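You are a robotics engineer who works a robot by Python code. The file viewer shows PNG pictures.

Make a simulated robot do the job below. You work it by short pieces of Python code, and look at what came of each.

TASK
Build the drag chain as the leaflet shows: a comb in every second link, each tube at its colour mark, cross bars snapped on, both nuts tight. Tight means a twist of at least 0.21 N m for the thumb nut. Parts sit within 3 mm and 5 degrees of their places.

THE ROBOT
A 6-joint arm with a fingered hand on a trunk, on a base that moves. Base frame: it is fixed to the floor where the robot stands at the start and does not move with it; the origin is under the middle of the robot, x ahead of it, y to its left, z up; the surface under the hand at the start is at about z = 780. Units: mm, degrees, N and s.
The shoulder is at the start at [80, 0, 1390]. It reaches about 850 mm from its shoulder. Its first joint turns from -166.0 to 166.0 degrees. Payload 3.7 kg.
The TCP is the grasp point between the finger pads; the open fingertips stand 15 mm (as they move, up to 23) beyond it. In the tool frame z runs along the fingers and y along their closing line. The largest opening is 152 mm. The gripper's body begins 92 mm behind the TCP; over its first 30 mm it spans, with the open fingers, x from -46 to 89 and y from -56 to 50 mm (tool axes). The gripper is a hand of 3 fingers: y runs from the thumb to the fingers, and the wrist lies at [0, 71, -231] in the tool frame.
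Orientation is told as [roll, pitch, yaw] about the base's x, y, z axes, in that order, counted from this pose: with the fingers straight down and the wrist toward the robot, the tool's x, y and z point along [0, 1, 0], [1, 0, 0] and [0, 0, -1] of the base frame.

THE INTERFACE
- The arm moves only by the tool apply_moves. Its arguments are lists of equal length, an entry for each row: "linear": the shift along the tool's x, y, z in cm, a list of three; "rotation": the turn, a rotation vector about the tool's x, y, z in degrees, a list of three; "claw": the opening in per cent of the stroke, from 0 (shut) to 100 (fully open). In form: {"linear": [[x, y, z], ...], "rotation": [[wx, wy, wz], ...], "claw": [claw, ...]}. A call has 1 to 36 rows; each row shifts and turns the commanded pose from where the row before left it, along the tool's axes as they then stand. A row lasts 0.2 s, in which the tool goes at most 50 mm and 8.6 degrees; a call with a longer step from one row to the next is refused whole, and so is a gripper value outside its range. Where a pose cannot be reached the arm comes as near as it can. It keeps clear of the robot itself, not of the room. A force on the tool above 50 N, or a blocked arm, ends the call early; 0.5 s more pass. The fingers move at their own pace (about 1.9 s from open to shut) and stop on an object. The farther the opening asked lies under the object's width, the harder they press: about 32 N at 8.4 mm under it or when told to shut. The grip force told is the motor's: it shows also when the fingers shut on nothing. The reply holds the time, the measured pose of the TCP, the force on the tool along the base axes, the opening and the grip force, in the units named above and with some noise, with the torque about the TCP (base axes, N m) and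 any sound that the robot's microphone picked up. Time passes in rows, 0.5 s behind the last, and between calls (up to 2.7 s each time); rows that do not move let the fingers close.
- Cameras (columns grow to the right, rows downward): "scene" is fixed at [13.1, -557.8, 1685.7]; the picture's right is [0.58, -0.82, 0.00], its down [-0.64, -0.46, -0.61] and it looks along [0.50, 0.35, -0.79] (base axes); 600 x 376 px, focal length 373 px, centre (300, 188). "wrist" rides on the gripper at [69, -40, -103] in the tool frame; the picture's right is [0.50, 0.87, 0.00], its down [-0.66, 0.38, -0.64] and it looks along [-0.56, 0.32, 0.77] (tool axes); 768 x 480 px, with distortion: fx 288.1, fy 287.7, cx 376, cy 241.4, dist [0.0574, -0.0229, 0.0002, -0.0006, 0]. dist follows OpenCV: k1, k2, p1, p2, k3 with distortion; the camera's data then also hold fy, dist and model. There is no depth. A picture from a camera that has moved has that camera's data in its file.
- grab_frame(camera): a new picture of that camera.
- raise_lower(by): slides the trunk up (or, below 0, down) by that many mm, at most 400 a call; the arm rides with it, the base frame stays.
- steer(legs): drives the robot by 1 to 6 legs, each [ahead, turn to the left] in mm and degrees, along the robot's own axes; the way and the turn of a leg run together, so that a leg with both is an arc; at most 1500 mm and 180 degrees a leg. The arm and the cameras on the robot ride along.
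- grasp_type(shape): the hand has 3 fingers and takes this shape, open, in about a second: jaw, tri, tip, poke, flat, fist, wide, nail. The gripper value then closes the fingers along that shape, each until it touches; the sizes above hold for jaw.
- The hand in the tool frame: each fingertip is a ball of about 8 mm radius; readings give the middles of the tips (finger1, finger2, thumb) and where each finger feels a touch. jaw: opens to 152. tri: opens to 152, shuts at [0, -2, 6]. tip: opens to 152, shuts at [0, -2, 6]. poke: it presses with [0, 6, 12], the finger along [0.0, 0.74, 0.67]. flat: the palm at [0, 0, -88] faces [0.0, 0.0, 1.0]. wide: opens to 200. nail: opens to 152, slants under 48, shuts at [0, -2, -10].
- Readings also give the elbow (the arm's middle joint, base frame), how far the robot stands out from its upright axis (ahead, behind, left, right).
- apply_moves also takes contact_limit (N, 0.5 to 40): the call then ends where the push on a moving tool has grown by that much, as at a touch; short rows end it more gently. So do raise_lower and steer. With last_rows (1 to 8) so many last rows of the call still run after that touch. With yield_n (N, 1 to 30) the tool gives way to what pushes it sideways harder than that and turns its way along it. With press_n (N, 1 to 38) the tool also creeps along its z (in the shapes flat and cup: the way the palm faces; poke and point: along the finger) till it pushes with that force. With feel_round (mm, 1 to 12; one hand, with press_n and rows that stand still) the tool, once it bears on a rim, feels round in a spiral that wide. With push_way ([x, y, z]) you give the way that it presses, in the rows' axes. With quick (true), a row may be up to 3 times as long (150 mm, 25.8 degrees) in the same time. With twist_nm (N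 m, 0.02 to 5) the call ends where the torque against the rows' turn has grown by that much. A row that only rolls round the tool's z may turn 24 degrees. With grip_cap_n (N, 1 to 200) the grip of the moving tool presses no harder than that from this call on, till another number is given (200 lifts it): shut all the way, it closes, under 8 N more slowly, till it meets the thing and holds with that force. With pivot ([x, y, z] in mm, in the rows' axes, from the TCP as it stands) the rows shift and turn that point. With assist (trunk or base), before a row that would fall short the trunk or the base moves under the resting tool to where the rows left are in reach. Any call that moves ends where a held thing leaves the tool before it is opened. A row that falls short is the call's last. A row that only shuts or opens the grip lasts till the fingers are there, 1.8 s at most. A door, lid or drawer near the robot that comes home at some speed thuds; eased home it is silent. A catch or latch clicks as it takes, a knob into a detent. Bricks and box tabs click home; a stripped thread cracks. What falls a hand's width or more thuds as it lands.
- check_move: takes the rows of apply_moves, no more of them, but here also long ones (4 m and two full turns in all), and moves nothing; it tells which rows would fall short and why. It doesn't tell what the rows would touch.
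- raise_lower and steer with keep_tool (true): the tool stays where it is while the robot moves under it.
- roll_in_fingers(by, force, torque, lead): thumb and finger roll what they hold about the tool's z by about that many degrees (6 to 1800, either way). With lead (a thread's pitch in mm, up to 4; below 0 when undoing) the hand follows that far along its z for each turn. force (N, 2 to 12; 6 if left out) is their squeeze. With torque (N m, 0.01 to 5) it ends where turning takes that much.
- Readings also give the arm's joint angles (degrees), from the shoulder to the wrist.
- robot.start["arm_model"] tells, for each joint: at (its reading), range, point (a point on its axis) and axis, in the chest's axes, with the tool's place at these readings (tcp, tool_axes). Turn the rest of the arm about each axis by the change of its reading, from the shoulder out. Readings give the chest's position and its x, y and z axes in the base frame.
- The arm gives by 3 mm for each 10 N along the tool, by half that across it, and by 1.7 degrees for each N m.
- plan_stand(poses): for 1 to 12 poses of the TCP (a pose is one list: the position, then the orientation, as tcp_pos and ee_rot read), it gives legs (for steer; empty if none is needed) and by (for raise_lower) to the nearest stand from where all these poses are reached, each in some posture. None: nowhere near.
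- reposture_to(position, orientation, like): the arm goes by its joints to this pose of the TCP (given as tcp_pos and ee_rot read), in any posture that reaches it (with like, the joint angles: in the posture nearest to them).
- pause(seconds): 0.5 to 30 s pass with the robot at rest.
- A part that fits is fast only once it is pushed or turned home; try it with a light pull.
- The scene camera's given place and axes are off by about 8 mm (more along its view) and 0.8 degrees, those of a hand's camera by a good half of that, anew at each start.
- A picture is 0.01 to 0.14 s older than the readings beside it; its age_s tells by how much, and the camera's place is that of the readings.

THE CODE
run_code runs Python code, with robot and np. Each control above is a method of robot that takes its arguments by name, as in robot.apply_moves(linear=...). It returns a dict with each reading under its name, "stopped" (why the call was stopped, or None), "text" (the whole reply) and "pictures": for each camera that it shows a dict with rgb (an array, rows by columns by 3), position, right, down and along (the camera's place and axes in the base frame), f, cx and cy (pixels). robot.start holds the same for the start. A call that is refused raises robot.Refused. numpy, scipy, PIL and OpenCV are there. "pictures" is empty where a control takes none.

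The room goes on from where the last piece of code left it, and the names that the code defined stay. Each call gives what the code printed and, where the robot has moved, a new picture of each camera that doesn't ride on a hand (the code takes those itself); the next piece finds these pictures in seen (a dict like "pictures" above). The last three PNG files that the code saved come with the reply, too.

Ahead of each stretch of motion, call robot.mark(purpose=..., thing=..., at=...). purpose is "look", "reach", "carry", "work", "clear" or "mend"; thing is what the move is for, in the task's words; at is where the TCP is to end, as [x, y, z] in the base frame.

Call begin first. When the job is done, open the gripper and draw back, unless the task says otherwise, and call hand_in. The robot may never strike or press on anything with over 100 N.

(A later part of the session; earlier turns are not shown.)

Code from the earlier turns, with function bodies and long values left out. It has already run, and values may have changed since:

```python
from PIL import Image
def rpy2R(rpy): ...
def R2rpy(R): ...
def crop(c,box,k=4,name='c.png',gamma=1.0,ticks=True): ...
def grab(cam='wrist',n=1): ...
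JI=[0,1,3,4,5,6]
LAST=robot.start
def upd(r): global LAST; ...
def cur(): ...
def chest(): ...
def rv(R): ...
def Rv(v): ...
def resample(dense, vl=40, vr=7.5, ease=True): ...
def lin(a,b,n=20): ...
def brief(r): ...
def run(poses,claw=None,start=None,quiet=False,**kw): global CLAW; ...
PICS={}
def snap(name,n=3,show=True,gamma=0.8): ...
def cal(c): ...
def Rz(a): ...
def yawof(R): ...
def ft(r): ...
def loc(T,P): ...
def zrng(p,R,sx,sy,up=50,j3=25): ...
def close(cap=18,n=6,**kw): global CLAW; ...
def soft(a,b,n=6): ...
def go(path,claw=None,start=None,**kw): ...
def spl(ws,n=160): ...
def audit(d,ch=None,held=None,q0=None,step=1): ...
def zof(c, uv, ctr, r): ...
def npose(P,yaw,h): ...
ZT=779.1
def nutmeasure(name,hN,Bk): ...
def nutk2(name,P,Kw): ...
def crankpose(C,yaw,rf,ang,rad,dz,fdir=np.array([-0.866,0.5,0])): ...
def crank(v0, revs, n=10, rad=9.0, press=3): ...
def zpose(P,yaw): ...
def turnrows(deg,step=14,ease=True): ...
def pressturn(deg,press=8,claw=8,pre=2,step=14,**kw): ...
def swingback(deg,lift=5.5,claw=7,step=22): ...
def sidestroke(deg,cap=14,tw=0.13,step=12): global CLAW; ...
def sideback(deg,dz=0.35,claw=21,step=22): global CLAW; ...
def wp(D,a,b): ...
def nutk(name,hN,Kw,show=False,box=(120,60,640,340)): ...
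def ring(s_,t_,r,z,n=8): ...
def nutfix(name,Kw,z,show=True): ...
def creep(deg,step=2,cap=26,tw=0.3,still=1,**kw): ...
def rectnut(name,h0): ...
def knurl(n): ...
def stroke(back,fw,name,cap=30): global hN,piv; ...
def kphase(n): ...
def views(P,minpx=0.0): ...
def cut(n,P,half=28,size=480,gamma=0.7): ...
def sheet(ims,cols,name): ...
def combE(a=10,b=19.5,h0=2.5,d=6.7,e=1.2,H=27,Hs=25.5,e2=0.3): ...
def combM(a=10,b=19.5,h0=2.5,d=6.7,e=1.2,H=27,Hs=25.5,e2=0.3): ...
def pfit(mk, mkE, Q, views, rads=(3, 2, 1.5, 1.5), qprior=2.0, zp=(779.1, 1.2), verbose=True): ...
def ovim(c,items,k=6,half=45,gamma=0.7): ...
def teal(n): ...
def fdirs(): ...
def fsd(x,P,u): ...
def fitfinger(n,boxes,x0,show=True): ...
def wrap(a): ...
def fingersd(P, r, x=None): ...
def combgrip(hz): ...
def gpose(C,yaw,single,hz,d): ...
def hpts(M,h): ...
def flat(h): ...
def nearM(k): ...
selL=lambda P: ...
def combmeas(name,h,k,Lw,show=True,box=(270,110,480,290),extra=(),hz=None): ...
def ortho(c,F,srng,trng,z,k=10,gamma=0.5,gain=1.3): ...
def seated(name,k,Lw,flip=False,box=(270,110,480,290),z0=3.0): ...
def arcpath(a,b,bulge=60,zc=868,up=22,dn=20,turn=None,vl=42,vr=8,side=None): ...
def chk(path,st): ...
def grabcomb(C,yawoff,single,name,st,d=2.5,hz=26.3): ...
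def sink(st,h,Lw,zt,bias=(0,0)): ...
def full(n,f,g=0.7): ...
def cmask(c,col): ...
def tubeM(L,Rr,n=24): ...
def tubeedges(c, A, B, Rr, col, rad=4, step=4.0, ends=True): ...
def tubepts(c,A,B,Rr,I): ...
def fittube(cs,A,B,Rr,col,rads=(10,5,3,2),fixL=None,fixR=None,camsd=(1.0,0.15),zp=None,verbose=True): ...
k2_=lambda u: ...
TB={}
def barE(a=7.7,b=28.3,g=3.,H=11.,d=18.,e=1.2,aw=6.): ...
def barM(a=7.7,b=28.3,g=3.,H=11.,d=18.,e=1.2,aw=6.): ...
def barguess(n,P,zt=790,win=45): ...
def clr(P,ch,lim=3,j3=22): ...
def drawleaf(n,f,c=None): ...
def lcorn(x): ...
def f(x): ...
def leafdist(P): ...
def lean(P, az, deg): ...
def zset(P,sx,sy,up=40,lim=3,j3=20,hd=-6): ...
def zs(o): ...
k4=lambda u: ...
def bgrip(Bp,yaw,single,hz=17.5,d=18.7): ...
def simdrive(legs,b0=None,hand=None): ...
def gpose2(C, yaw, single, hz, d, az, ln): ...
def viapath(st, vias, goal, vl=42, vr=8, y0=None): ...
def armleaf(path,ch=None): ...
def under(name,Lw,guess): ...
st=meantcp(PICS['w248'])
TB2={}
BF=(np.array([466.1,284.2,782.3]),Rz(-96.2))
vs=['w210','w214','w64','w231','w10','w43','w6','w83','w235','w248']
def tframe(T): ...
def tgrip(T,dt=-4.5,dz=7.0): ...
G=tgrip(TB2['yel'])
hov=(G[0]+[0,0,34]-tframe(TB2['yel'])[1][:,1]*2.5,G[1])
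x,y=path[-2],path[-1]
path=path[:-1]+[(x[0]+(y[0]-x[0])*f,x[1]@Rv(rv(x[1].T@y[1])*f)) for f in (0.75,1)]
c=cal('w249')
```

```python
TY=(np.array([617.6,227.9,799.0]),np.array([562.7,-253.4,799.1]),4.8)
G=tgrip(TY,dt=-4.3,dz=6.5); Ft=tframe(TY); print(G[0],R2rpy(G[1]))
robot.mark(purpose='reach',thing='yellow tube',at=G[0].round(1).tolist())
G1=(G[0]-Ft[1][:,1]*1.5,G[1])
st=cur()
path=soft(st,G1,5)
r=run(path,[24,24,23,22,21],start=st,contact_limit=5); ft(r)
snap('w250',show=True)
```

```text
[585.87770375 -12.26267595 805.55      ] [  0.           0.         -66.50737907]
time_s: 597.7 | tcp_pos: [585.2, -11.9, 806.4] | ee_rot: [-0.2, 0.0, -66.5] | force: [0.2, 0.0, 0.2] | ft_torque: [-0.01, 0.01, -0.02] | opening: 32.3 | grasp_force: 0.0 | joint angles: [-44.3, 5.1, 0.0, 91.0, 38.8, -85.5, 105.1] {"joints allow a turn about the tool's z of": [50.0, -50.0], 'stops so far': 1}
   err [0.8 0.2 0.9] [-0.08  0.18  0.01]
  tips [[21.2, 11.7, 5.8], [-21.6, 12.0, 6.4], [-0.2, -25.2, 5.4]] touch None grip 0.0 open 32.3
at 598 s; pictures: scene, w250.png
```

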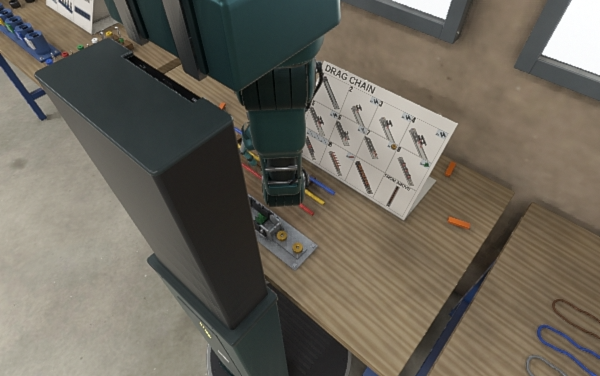

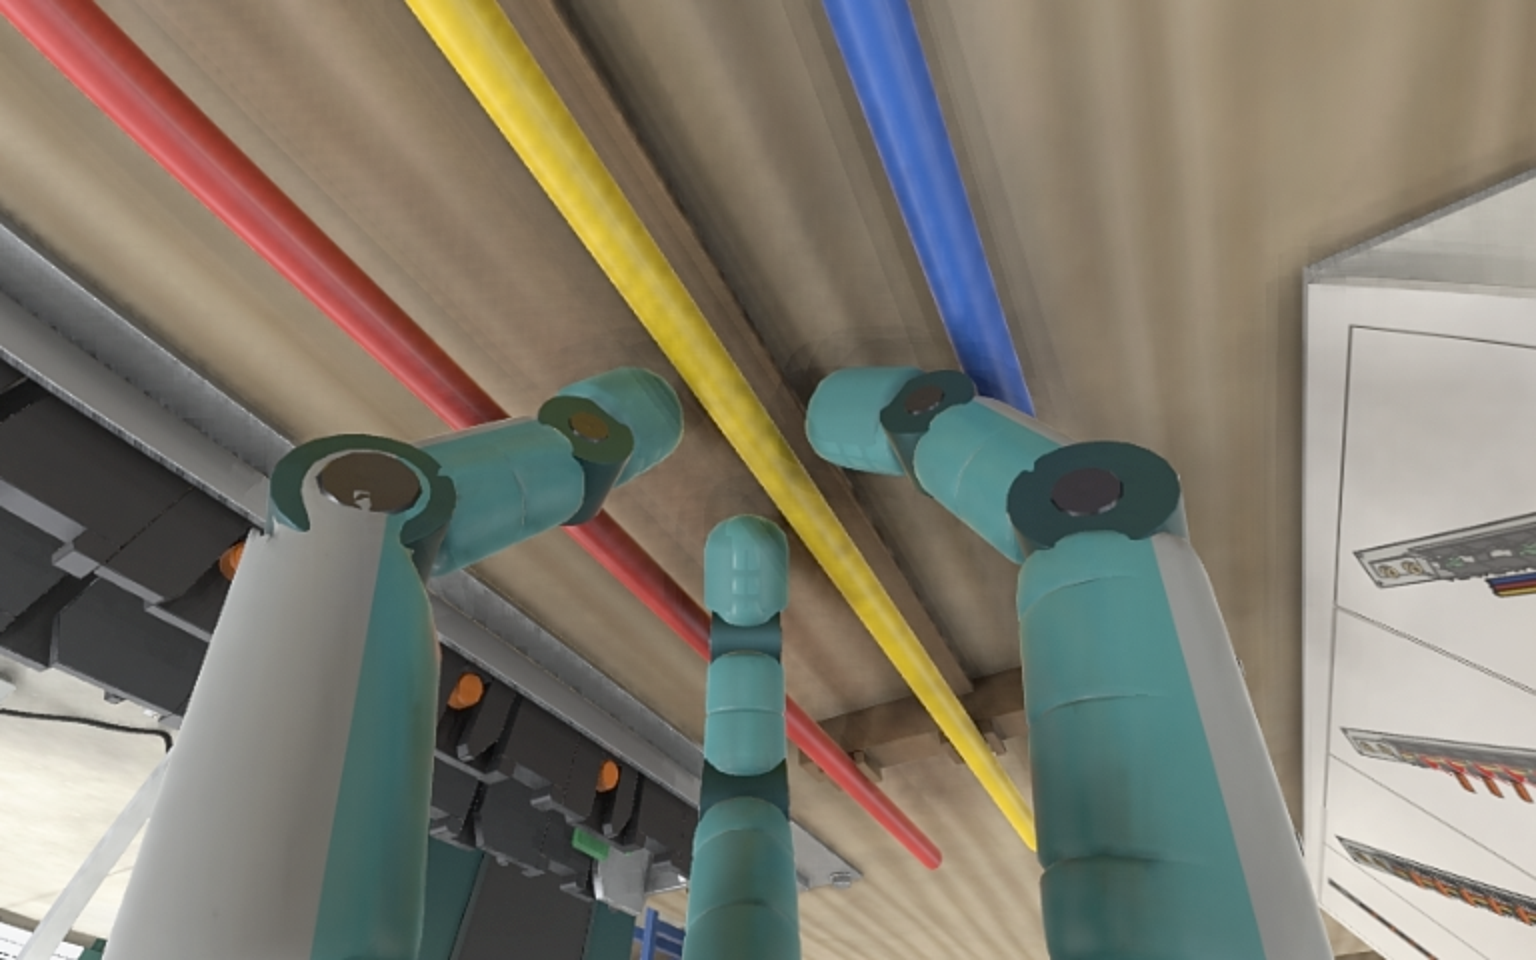

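```python
st=cur()
Gc=(G[0]+[0,0,-0.3],G[1])
r=run([Gc]+[Gc]*4,[0]*5,start=st,grip_cap_n=7); ft(r)
r=close(12,3)
c=snap('w251',show=True)
T1=fittube([cal('w251')],TY[0],TY[1],4.8,'yel',fixL=484.5,fixR=4.8,zp=(799,0.5),camsd=(0.01,0.01))
```

```text
time_s: 599.2 | tcp_pos: [586.4, -11.9, 804.7] | ee_rot: [0.3, 0.3, -66.4] | force: [-0.8, 0.2, -0.6] | ft_torque: [0.0, -0.01, 0.01] | opening: 4.9 | grasp_force: 4.1 | joint angles: [-44.1, 4.8, 0.0, 91.1, 38.9, -85.2, 104.6] {'mean force': [0.0, 0.16, 0.27], 'touch': [[9.3, 6.1, 6.4], None, [5.7, -7.5, 4.9]], "joints allow a turn about the tool's z of": [50.0, -50.0], 'stops so far': 1}
   err [ 0.5  0.4 -0.5] [ 0.39 -0.16  0.11]
  tips [[15.2, 9.1, 7.2], [-12.5, 6.8, 5.3], [-0.5, -9.4, 6.8]] touch [[9.3, 6.1, 6.4], None, [5.7, -7.5, 4.9]] grip 4.1 open 4.9
time_s: 600.3 | tcp_pos: [586.8, -12.0, 804.8] | ee_rot: [0.3, 0.3, -66.5] | force: [-0.7, -0.6, 0.1] | ft_torque: [-0.02, 0.04, 0.01] | opening: 7.4 | grasp_force: 10.1 | joint angles: [-44.1, 4.8, 0.0, 91.1, 38.8, -85.2, 104.5] {'mean force': [0.15, 0.21, -0.13], 'touch': [[9.9, 4.9, 4.1], [-3.2, 4.0, 3.4], [1.7, -2.8, 2.0]], "joints allow a turn about the tool's z of": [50.0, -50.0], 'stops so far': 1}
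  tips [[14.1, 7.8, 5.8], [-7.0, 5.0, 3.6], [0.2, -6.3, 5.2]] touch [[9.9, 4.9, 4.1], [-3.2, 4.0, 3.4], [1.7, -2.8, 2.0]] grip 10.1 open 7.4
yel [619.  228.9 799.4] [ 564.6 -252.6  799.1] R 5.1 L 484.5 yaw -96.46 n [(129, 0, 0)] rms 0.89
at 600 s; pictures: scene, w251.png
```

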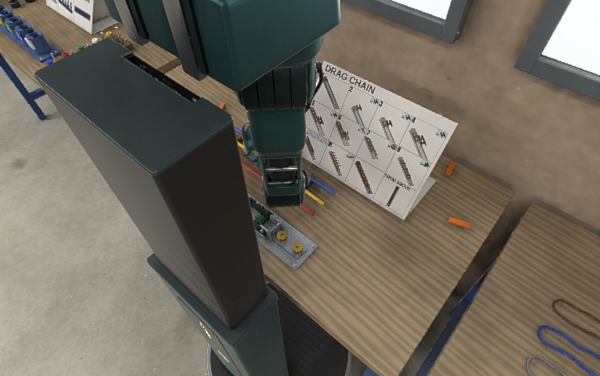

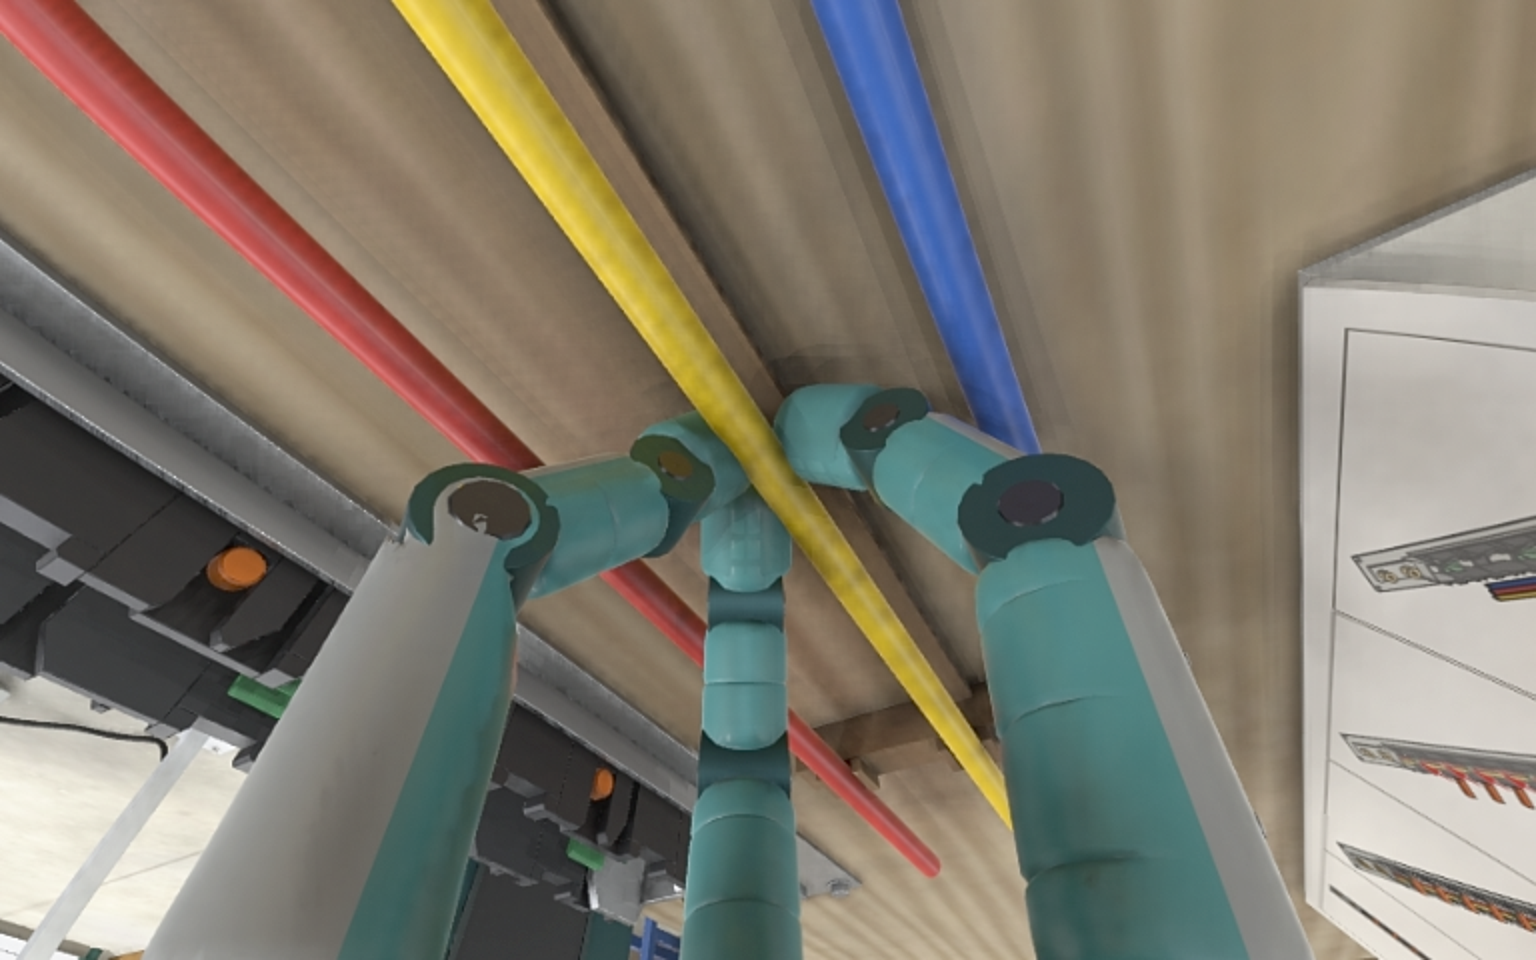

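```python
st=cur()
robot.mark(purpose='carry',thing='yellow tube',at=(BF[0]+BF[1]@[228.4,7,50]).round(1).tolist())
path=[(st[0]+[0,0,z],st[1]) for z in (3,9,17,27,38,48,55,58)]
r=run(path,0,start=st); ft(r)
r=upd(robot.pause(seconds=0.5)); brief(r); ft(r)
c=snap('w252',show=True)
```

```text
time_s: 602.2 | tcp_pos: [585.0, -11.4, 854.0] | ee_rot: [0.3, 0.3, -66.4] | force: [-0.7, -0.2, 0.0] | ft_torque: [0.02, -0.02, 0.0] | opening: 0.0 | grasp_force: 5.4 | joint angles: [-44.4, 5.3, 0.0, 100.9, 38.7, -93.1, 111.2] {'stopped': 'stopped in row 8: the held thing left the tool; the commanded pose is now the measured one', "joints allow a turn about the tool's z of": [50.0, -30.0], 'stops so far': 1, 'stopped in row 8': 'the held thing left the tool; the commanded pose is now the measured one'}
   err [-1.8  0.6 -8.8] [0.  0.  0.1]
  tips [[8.2, 4.8, 8.3], [-8.0, 5.1, 7.5], [-0.4, -7.0, 7.1]] touch None grip 5.4 open 0.0
time_s: 602.8 | tcp_pos: [584.9, -11.5, 854.2] | ee_rot: [0.3, 0.3, -66.4] | force: [0.5, -0.3, 0.2] | ft_torque: [0.05, 0.02, -0.05] | opening: 0.0 | grasp_force: 11.9 | joint angles: [-44.3, 5.3, 0.0, 101.0, 38.7, -93.1, 111.2] {'mean force': [0.07, 0.43, -0.51], 'stops so far': 1}
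  tips [[6.7, 4.3, 6.0], [-5.2, 4.1, 4.9], [-0.1, -5.9, 7.5]] touch None grip 11.9 open 0.0
at 603 s; pictures: scene, w252.png
```

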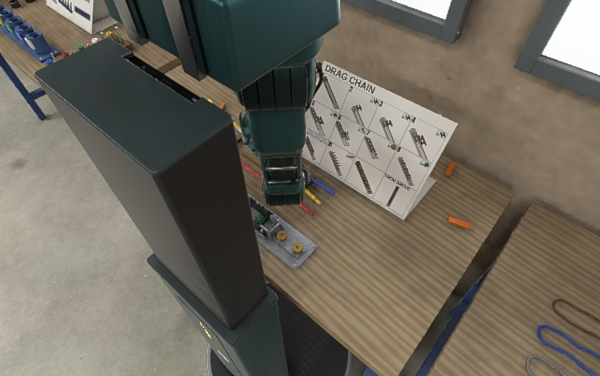

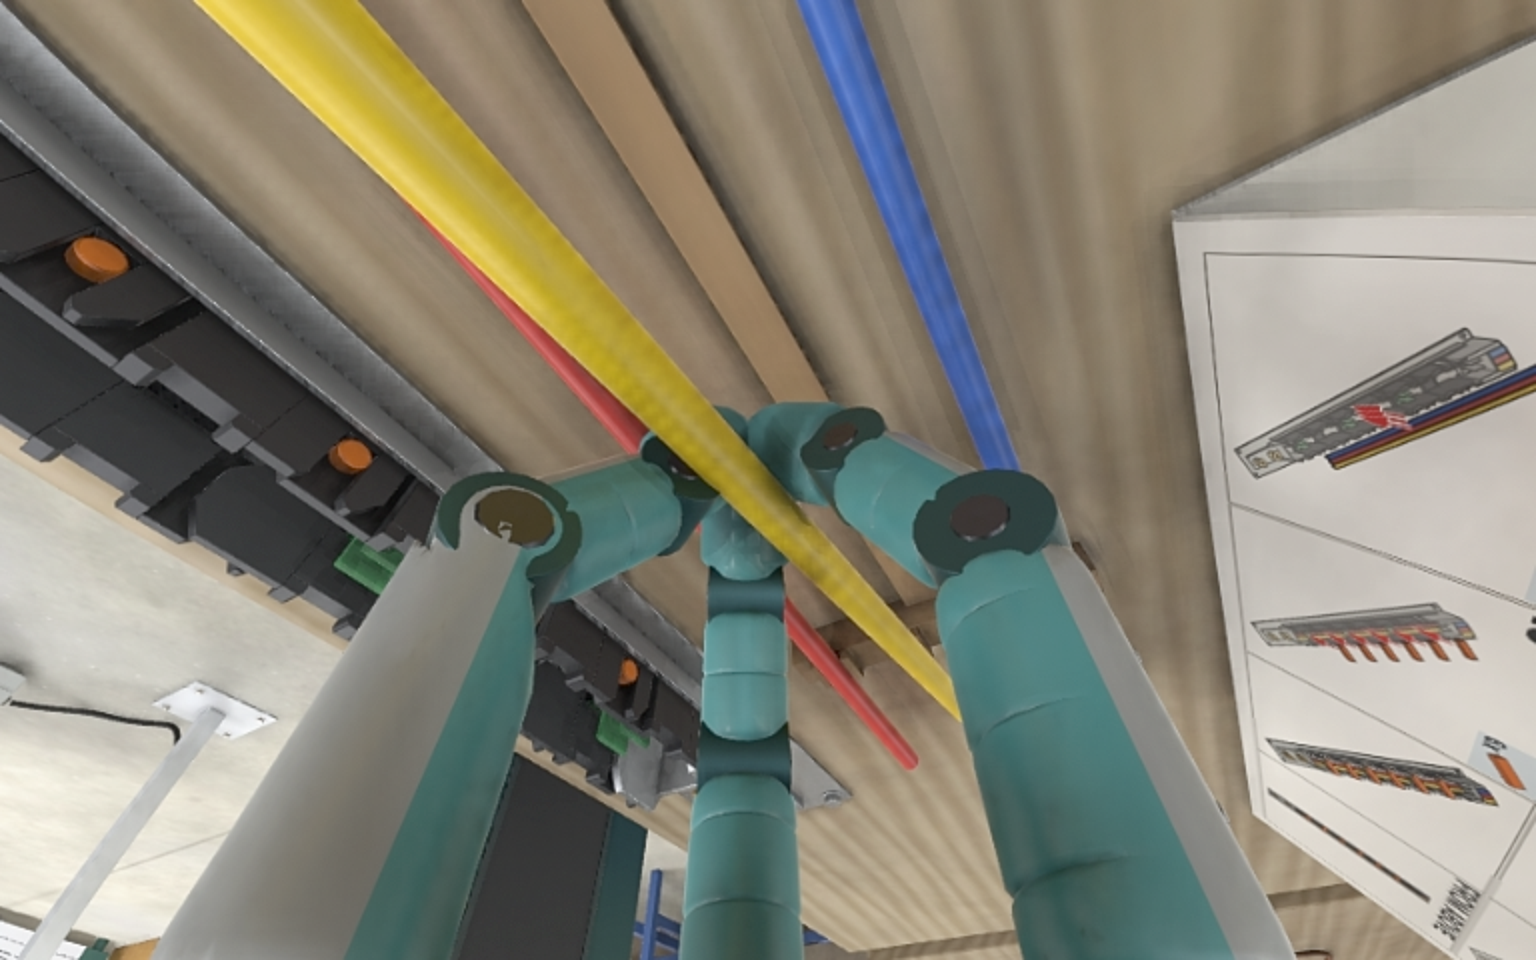

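```python
c=cal('w252'); st=cur()
mid=st[0]+Ft[1]@[0,2,8]
best=None
for pit in (6,10,14,18):
  for yw in (-4,0,4):
    u=Ft[1]@Rv([0,0,yw])@np.array([np.cos(np.radians(pit)),0,-np.sin(np.radians(pit))])
    try:
        T=fittube([c],mid-u*242,mid+u*242,4.8,'yel',rads=(25,15,8,4,2),fixL=484.5,fixR=4.8,camsd=(0.01,0.01))
        A,B=T[:2]; v=(B-A)/np.linalg.norm(B-A); Pm=A+v*((st[0]-A)@v)
        print('   init',pit,yw,'pitch',np.degrees(np.arcsin(v[2])).round(2),'near TCP',loc((st[0],Ft[1]),Pm).round(1))
    except Exception as e: print(e)
sc=grab('scene',3)
crop(sc,(200,70,380,260),6,'sc.png',0.8);
```

```text
yel [621.3 220.1 925. ] [ 561.1 -244.5  801.6] R 4.8 L 484.5 yaw -97.38 n [(106, 0, 0)] rms 0.3
   init 6 -4 pitch -14.75 near TCP [[2.3 6.3 8.5]]
yel [620.8 216.7 923.9] [ 560.5 -248.   800.6] R 4.8 L 484.5 yaw -97.38 n [(101, 0, 0)] rms 0.3
   init 6 0 pitch -14.75 near TCP [[2.3 6.2 8.3]]
yel [621.2 220.1 924.8] [ 561.1 -244.6  801.7] R 4.8 L 484.5 yaw -97.36 n [(106, 0, 0)] rms 0.31
   init 6 4 pitch -14.72 near TCP [[2.3 6.3 8.5]]
yel [621.3 219.9 925. ] [ 561.  -244.7  801.4] R 4.8 L 484.5 yaw -97.4 n [(105, 0, 0)] rms 0.28
   init 10 -4 pitch -14.77 near TCP [[2.3 6.3 8.4]]
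yel [621.  219.4 924.4] [ 561.1 -245.4  801.7] R 4.8 L 484.5 yaw -97.34 n [(104, 0, 0)] rms 0.29
   init 10 0 pitch -14.67 near TCP [[2.3 6.3 8.5]]
yel [621.2 220.1 924.9] [ 561.1 -244.6  801.6] R 4.8 L 484.5 yaw -97.37 n [(106, 0, 0)] rms 0.29
   init 10 4 pitch -14.74 near TCP [[2.3 6.3 8.5]]
yel [621.3 220.  925. ] [ 561.  -244.6  801.5] R 4.8 L 484.5 yaw -97.39 n [(105, 0, 0)] rms 0.36
   init 14 -4 pitch -14.76 near TCP [[2.3 6.3 8.4]]
yel [621.2 219.7 924.8] [ 561.  -244.9  801.5] R 4.8 L 484.5 yaw -97.38 n [(107, 0, 0)] rms 0.25
   init 14 0 pitch -14.75 near TCP [[2.3 6.3 8.4]]
yel [621.2 220.  924.9] [ 561.1 -244.6  801.7] R 4.8 L 484.5 yaw -97.37 n [(107, 0, 0)] rms 0.27
   init 14 4 pitch -14.73 near TCP [[2.3 6.3 8.5]]
yel [621.3 219.9 925.1] [ 561.  -244.6  801.4] R 4.8 L 484.5 yaw -97.4 n [(107, 0, 0)] rms 0.27
   init 18 -4 pitch -14.79 near TCP [[2.3 6.3 8.5]]
yel [621.3 219.9 925.1] [ 560.9 -244.6  801.2] R 4.8 L 484.5 yaw -97.42 n [(105, 0, 0)] rms 0.41
   init 18 0 pitch -14.81 near TCP [[2.3 6.2 8.4]]
yel [621.3 220.2 925. ] [ 561.1 -244.4  801.5] R 4.8 L 484.5 yaw -97.39 n [(102, 0, 0)] rms 0.28
   init 18 4 pitch -14.77 near TCP [[2.3 6.3 8.4]]
at 603 s; pictures: sc.png
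```

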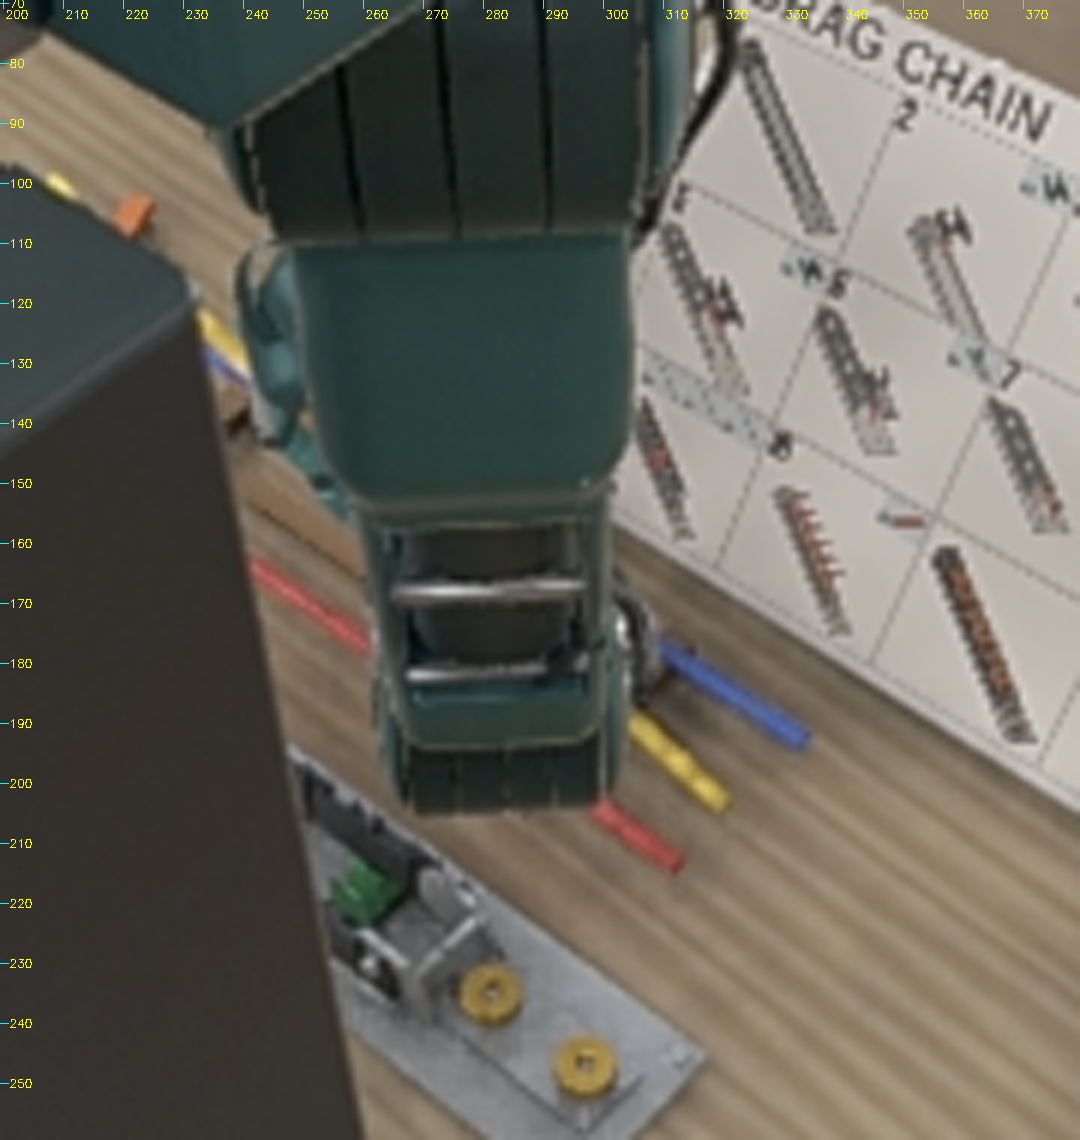

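```python
c=cal('w251')
fittube([c],TY[0],TY[1],4.8,'yel',fixL=484.5,fixR=4.8,camsd=(0.01,0.01))
ch=chest(); print(JI)
sh=ch[0]+ch[1]@[80,0,0]
for nm,P in [('yel',tframe(TB2['yel'])[0]+[4,0,6]),('red',tframe(TB2['red'])[0]+[4,0,6]),('blu',tframe(TB2['blu'])[0]+[4,0,6]),('lane',BF[0]+BF[1]@[228.4,0,50])]:
    for yaw in (-6.4,173.6):
        out=[]
        for ln in (-20,-15,-10,-5,0,5,10,15,20):
            Q=lean(zpose(P,yaw),-6.4,ln); out.append(f"{ln}:{zrng(Q[0],Q[1],sh[0],sh[1])}")
        print(nm,yaw,' '.join(out))
c=snap('w253',show=False)
T=fittube([cal('w253')],np.array([621.3,220.1,925.]),np.array([561.1,-244.5,801.6]),4.8,'yel',fixL=484.5,fixR=4.8,camsd=(0.01,0.01))
```

```text
yel [622.8 227.1 810.5] [ 565.1 -253.8  801.1] R 4.8 L 484.5 yaw -96.84 n [(126, 0, 0)] rms 0.3
[0, 1, 3, 4, 5, 6]
yel -6.4 -20:R1420-1480 -15:R1430-1480 -10:R1440-1480 -5:R1450-1480 0:R1460-1480 5:---------- 10:---------- 15:---------- 20:----------
yel 173.6 -20:L1180-1480 -15:L1180-1480 -10:L1200-1480 -5:L1230-1480 0:L1240-1480 5:L1260-1480 10:L1270-1480 15:L1290-1480 20:L1300-1480
red -6.4 -20:R1410-1480 -15:R1420-1480 -10:R1440-1480 -5:R1450-1480 0:R1460-1480 5:R1470-1480 10:R1470-1470 15:---------- 20:----------
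red 173.6 -20:L1190-1480 -15:L1220-1480 -10:L1240-1480 -5:L1260-1480 0:L1270-1480 5:L1280-1480 10:L1300-1480 15:L1310-1480 20:L1310-1480
blu -6.4 -20:R1420-1480 -15:R1430-1480 -10:R1440-1480 -5:R1450-1470 0:R1450-1450 5:---------- 10:---------- 15:---------- 20:----------
blu 173.6 -20:L1180-1480 -15:L1180-1480 -10:L1180-1480 -5:L1200-1480 0:L1220-1480 5:L1230-1480 10:L1250-1480 15:L1260-1480 20:L1270-1480
lane -6.4 -20:R1400-1480 -15:R1400-1480 -10:R1410-1480 -5:R1420-1480 0:R1420-1480 5:R1430-1480 10:R1440-1480 15:R1450-1480 20:R1450-1480
lane 173.6 -20:L1360-1480 -15:L1360-1480 -10:L1360-1480 -5:L1360-1480 0:L1360-1480 5:L1370-1480 10:L1370-1480 15:L1370-1480 20:L1370-1480
yel [621.3 220.1 925. ] [ 561.  -244.5  801.4] R 4.8 L 484.5 yaw -97.4 n [(104, 0, 0)] rms 0.26
at 603 s; pictures: none, as the robot has not moved
```

```python
st=cur()
D=(np.array([585.0,-11.5,802.5]),rpy2R([0,0,-66.0]))
robot.mark(purpose='mend',thing='yellow tube',at=D[0].tolist())
path=lin(st,D,11)[1:]
r=run(path,0,start=st,contact_limit=3); ft(r)
c=snap('w254',show=True)
for pit in (0,3,6):
    mid=cur()[0]+Ft[1]@[0,6,8]; u=Ft[1]@np.array([np.cos(np.radians(pit)),0,-np.sin(np.radians(pit))])
    T=fittube([cal('w254')],mid-u*242,mid+u*242,4.8,'yel',rads=(25,15,8,4,2),fixL=484.5,fixR=4.8,camsd=(0.01,0.01))
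print(loc(Ft,T[0]),loc(Ft,T[1]))
```

```text
time_s: 605.3 | tcp_pos: [586.0, -11.1, 802.4] | ee_rot: [0.3, 0.3, -66.0] | force: [1.1, -0.3, 0.0] | ft_torque: [0.0, -0.01, -0.03] | opening: 0.0 | grasp_force: 11.9 | joint angles: [-44.3, 5.1, 0.0, 90.1, 38.9, -84.9, 103.9] {"joints allow a turn about the tool's z of": [60.0, -50.0], 'stops so far': 1}
   err [ 1.   0.4 -0.1] [ 0.4  -0.15 -0.  ]
  tips [[7.0, 4.2, 5.9], [-5.2, 4.1, 4.9], [-0.1, -5.9, 7.5]] touch None grip 11.9 open 0.0
yel [643.2 234.1 825.5] [ 543.5 -239.3  799.7] R 4.8 L 484.5 yaw -101.9 n [(144, 0, 5)] rms 0.38
yel [643.3 234.6 825.4] [ 543.6 -238.9  799.8] R 4.8 L 484.5 yaw -101.89 n [(141, 0, 5)] rms 0.28
yel [643.3 233.9 825.8] [ 543.4 -239.5  799.6] R 4.8 L 484.5 yaw -101.91 n [(143, 0, 5)] rms 0.28
[[-251.08531979   24.83671704   26.78438465]] [[230.55098823 -20.72657214   0.52063834]]
at 605 s; pictures: scene, w254.png
```

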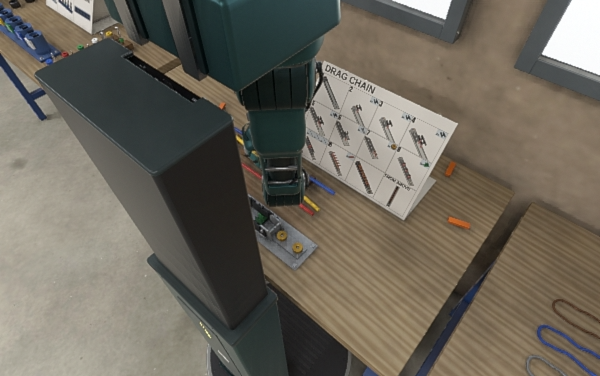

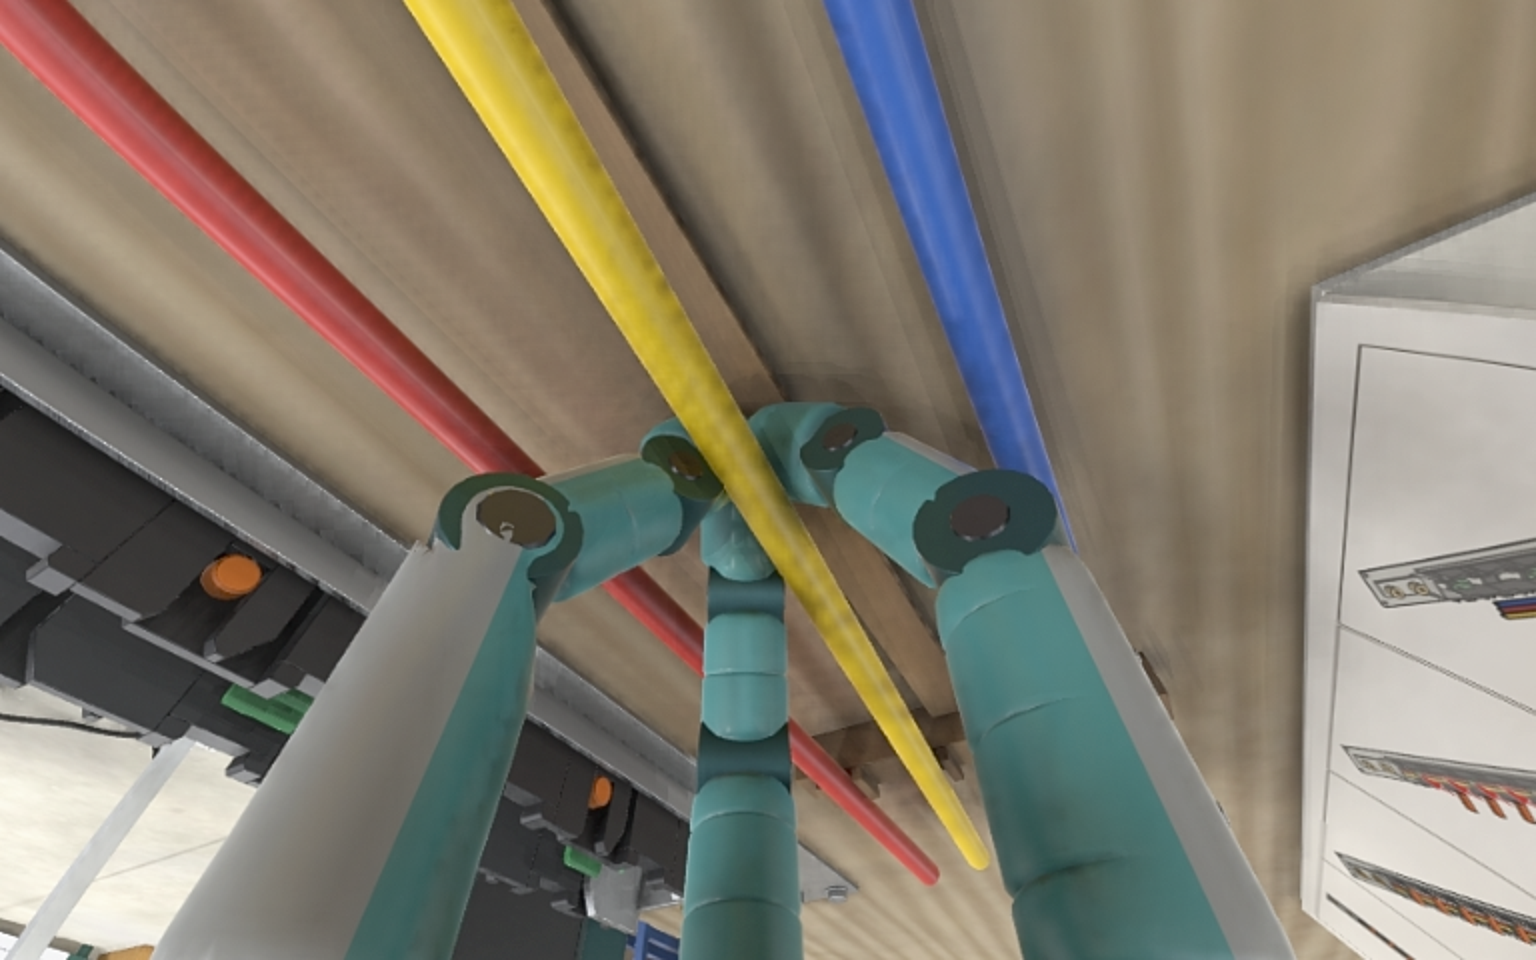

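```python
ims=[crop(cal(n),b,8,None,0.7) for n,b in (('w254',(385,335,505,445)),('w252',(385,280,505,390)))]
Image.fromarray(np.hstack(ims)).save('a.png')
Fr=(np.array([Ft[0][0],Ft[0][1],ZT]),Ft[1])
print(views(Fr[0]+Fr[1]@[150,0,20])[:12]); print(views(Fr[0]+Fr[1]@[-150,0,20])[:12])
```

```text
[(191, 'w49_0', [86.0, 20.0]), (191, 'w49c', [85.0, 17.0]), (192, 'w49_1', [85.0, 22.0]), (195, 'w48', [107.0, 12.0]), (242, 'w251', [484.0, 378.0]), (242, 'w254', [484.0, 383.0]), (243, 'w250', [484.0, 375.0]), (248, 'w58', [528.0, 255.0]), (255, 'w63', [536.0, 323.0]), (258, 'w249', [478.0, 332.0]), (259, 'w62', [535.0, 314.0]), (264, 'w61', [532.0, 298.0])]
[(170, 'w27', [12.0, 54.0]), (187, 'w22', [72.0, 16.0]), (192, 'w24_1', [87.0, 15.0]), (192, 'w26', [91.0, 19.0]), (194, 'w24_0', [98.0, 21.0]), (197, 'w23', [109.0, 21.0]), (219, 'w244', [662.0, 264.0]), (222, 'w243', [648.0, 274.0]), (222, 'w245', [652.0, 252.0]), (222, 'w247', [660.0, 268.0]), (225, 'w242', [634.0, 284.0]), (225, 'w246', [655.0, 261.0])]
at 605 s; pictures: a.png
```

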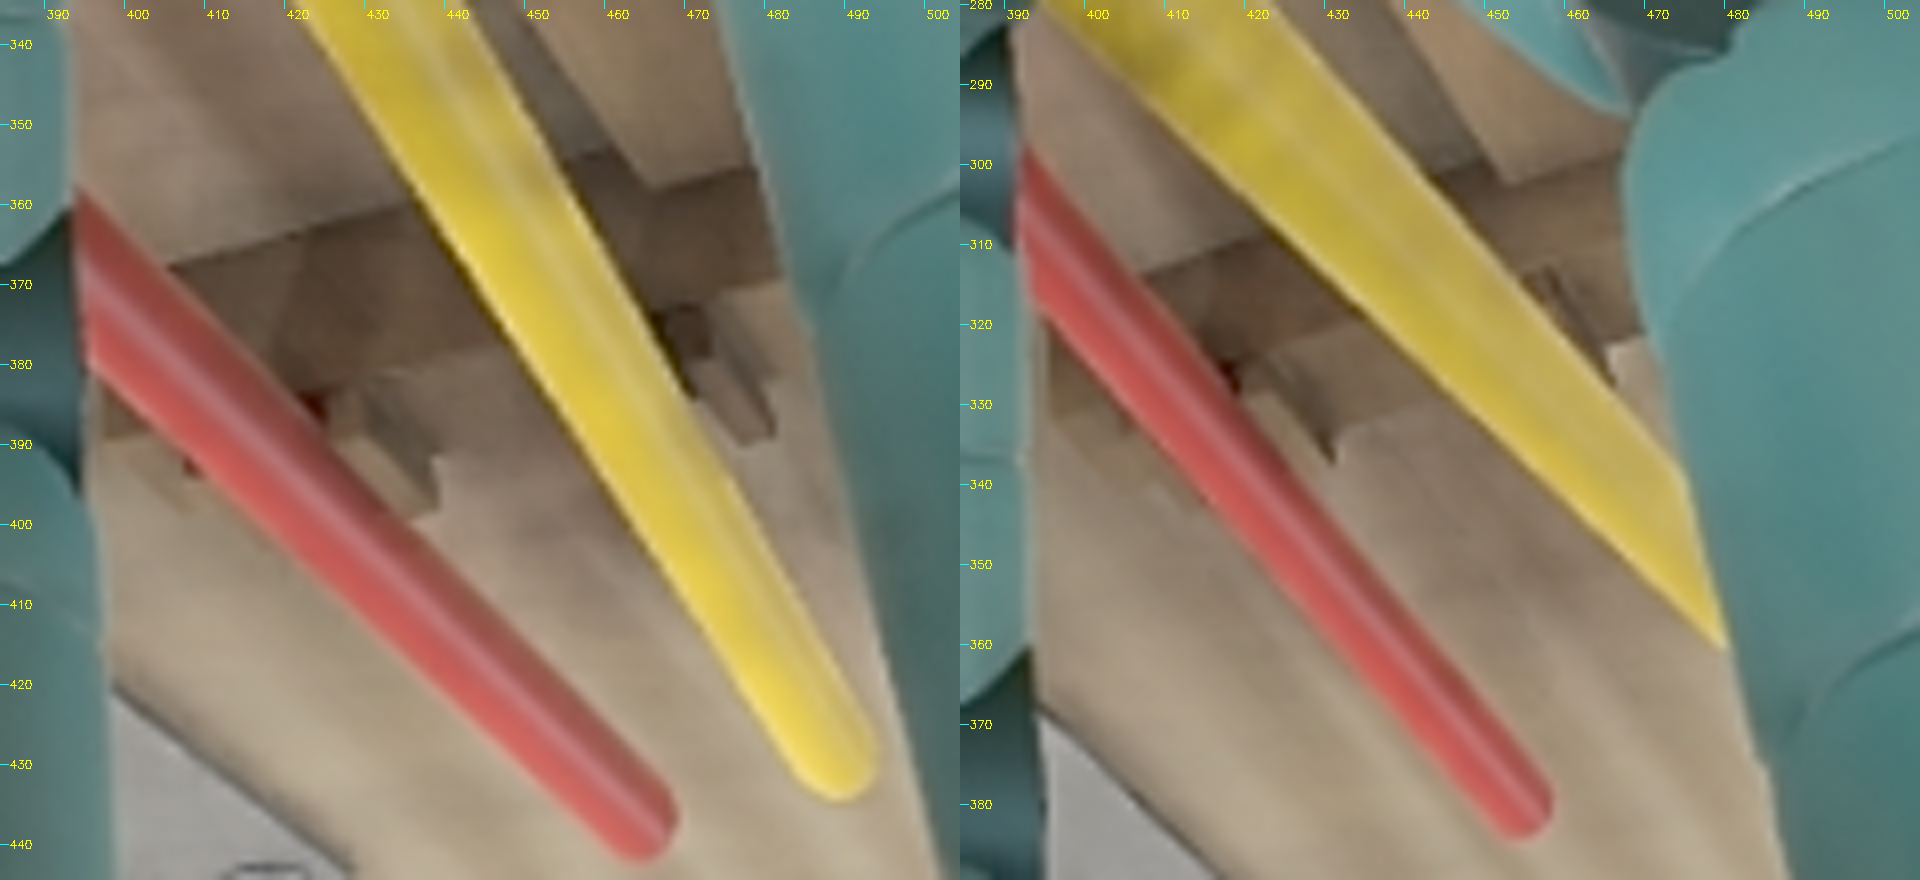

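```python
st=cur()
D2=(st[0]-Ft[1][:,1]*1.5,Rz(5.4)@st[1])
path=lin(st,D2,6)[1:]
r=run(path,0,start=st); 
c=snap('w255',show=True)
def tubenow(name,col,A,B,rads=(25,15,8,4,2),F=None):
    T=fittube([cal(name)],np.array(A),np.array(B),4.8,col,rads=rads,fixL=484.5,fixR=4.8,camsd=(0.01,0.01))
    if F is not None: print('   in frame',loc(F,T[0]).round(1),loc(F,T[1]).round(1))
    return T
mid=cur()[0]+Ft[1]@[-8,5,10]; u=Ft[1]@np.array([1,-0.03,-0.05])
T=tubenow('w255','yel',mid-u*242,mid+u*242,F=Ft)
```

```text
time_s: 606.9 | tcp_pos: [586.0, -11.4, 800.8] | ee_rot: [0.1, 0.1, -60.6] | force: [0.8, -0.4, -0.6] | ft_torque: [0.02, 0.01, 0.01] | opening: 0.0 | grasp_force: 12.1 | joint angles: [-44.3, 6.1, 0.0, 88.7, 39.6, -88.1, 99.5] {"joints allow a turn about the tool's z of": [60.0, -50.0], 'stops so far': 1}
   err [ 1.5 -0.5 -1.6] [-0.27  0.08  0.  ]
yel [622.  236.  817.9] [ 561.7 -244.5  803.5] R 4.8 L 484.5 yaw -97.15 n [(145, 0, 5)] rms 0.39
   in frame [[-250.8    3.4   18.9]] [[233.5  -2.    4.4]]
at 607 s; pictures: scene, w255.png
```

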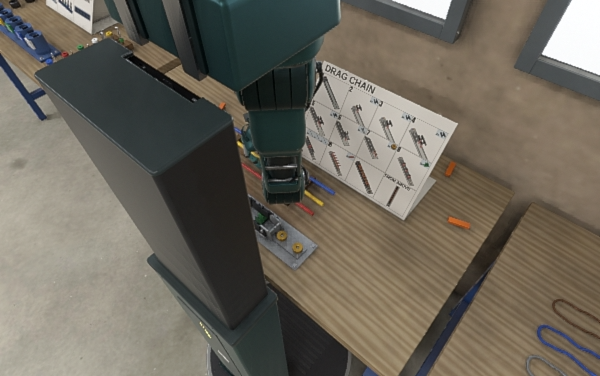

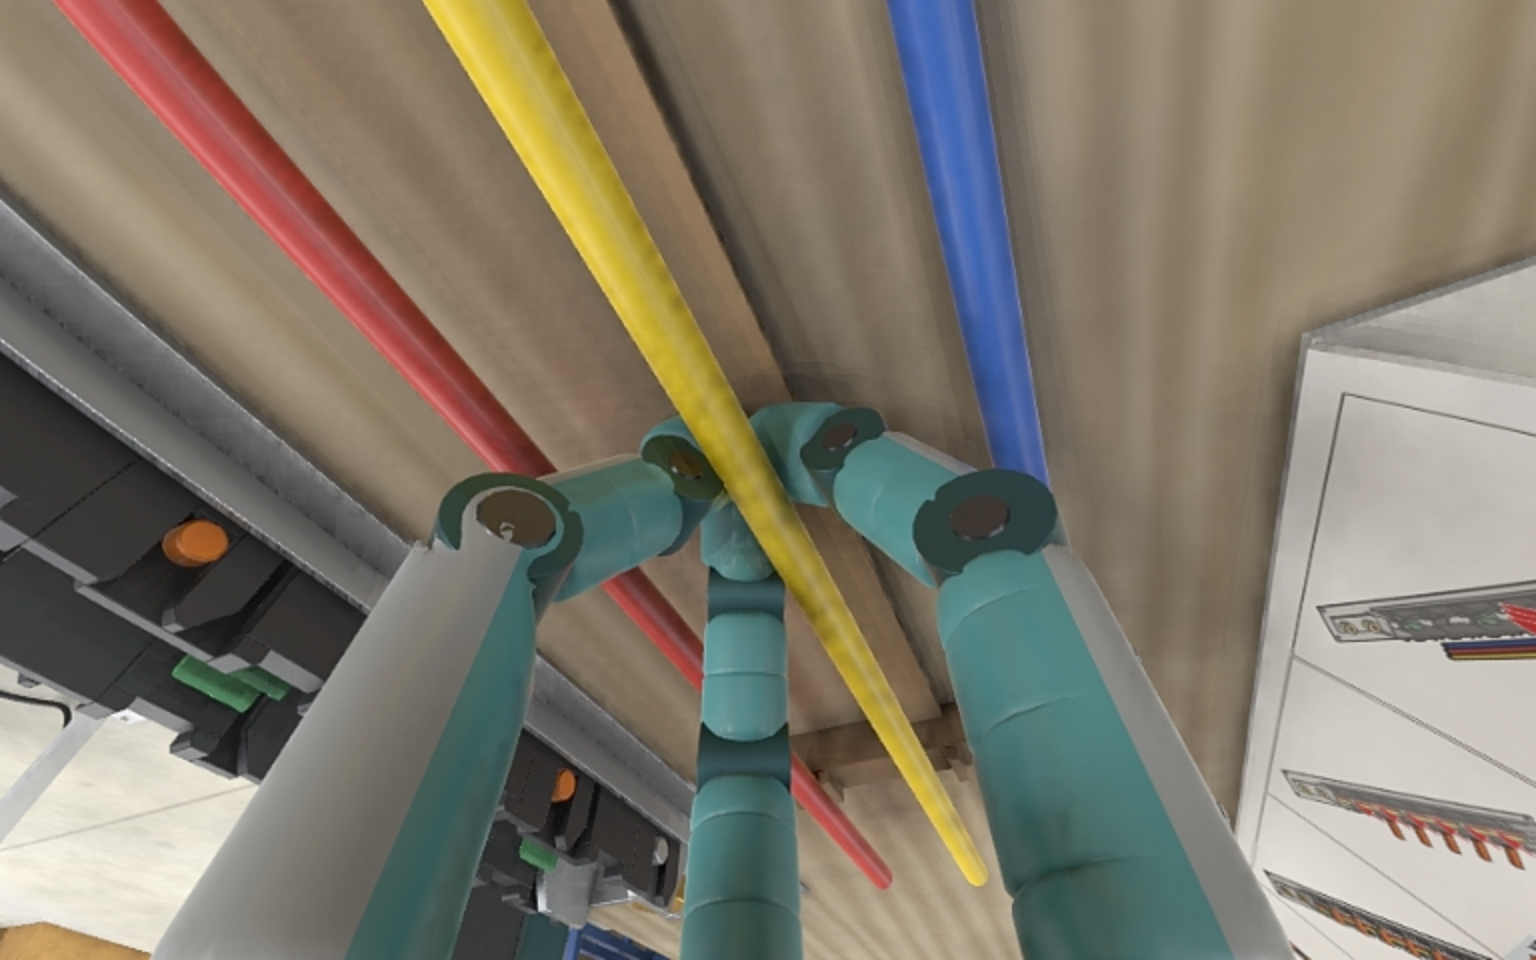

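```python
st=cur()
P=(st[0]+[0,0,0.01],st[1])
cl=[3,5.5,8,10.5,13,16,19,22,24]
r=run([P]*len(cl),cl,start=st); ft(r)
c=snap('w256',show=True)
T=tubenow('w256','yel',TY[0]+[0,8,0],TY[1]+[0,8,0],F=Ft,rads=(12,8,4,2))
```

```text
time_s: 610.9 | tcp_pos: [586.3, -11.2, 801.1] | ee_rot: [0.2, 0.1, -60.6] | force: [0.1, 0.2, -0.2] | ft_torque: [0.0, -0.02, -0.02] | opening: 35.3 | grasp_force: 0.0 | joint angles: [-44.2, 6.1, 0.0, 88.7, 39.6, -88.1, 99.5] {'mean force': [0.16, -0.04, 0.0], "joints allow a turn about the tool's z of": [60.0, -50.0], 'stops so far': 1}
   err [0.3 0.2 0.3] [ 0.05 -0.09 -0.  ]
  tips [[23.8, 12.6, 6.7], [-22.8, 12.9, 6.4], [0.2, -27.4, 6.0]] touch None grip 0.0 open 35.3
yel [614.7 236.6 808.4] [ 568.5 -245.6  799.8] R 4.8 L 484.5 yaw -95.48 n [(151, 0, 4)] rms 0.25
   in frame [[-250.5   -3.8    9.4]] [[233.8   4.9   0.7]]
at 611 s; pictures: scene, w256.png
```

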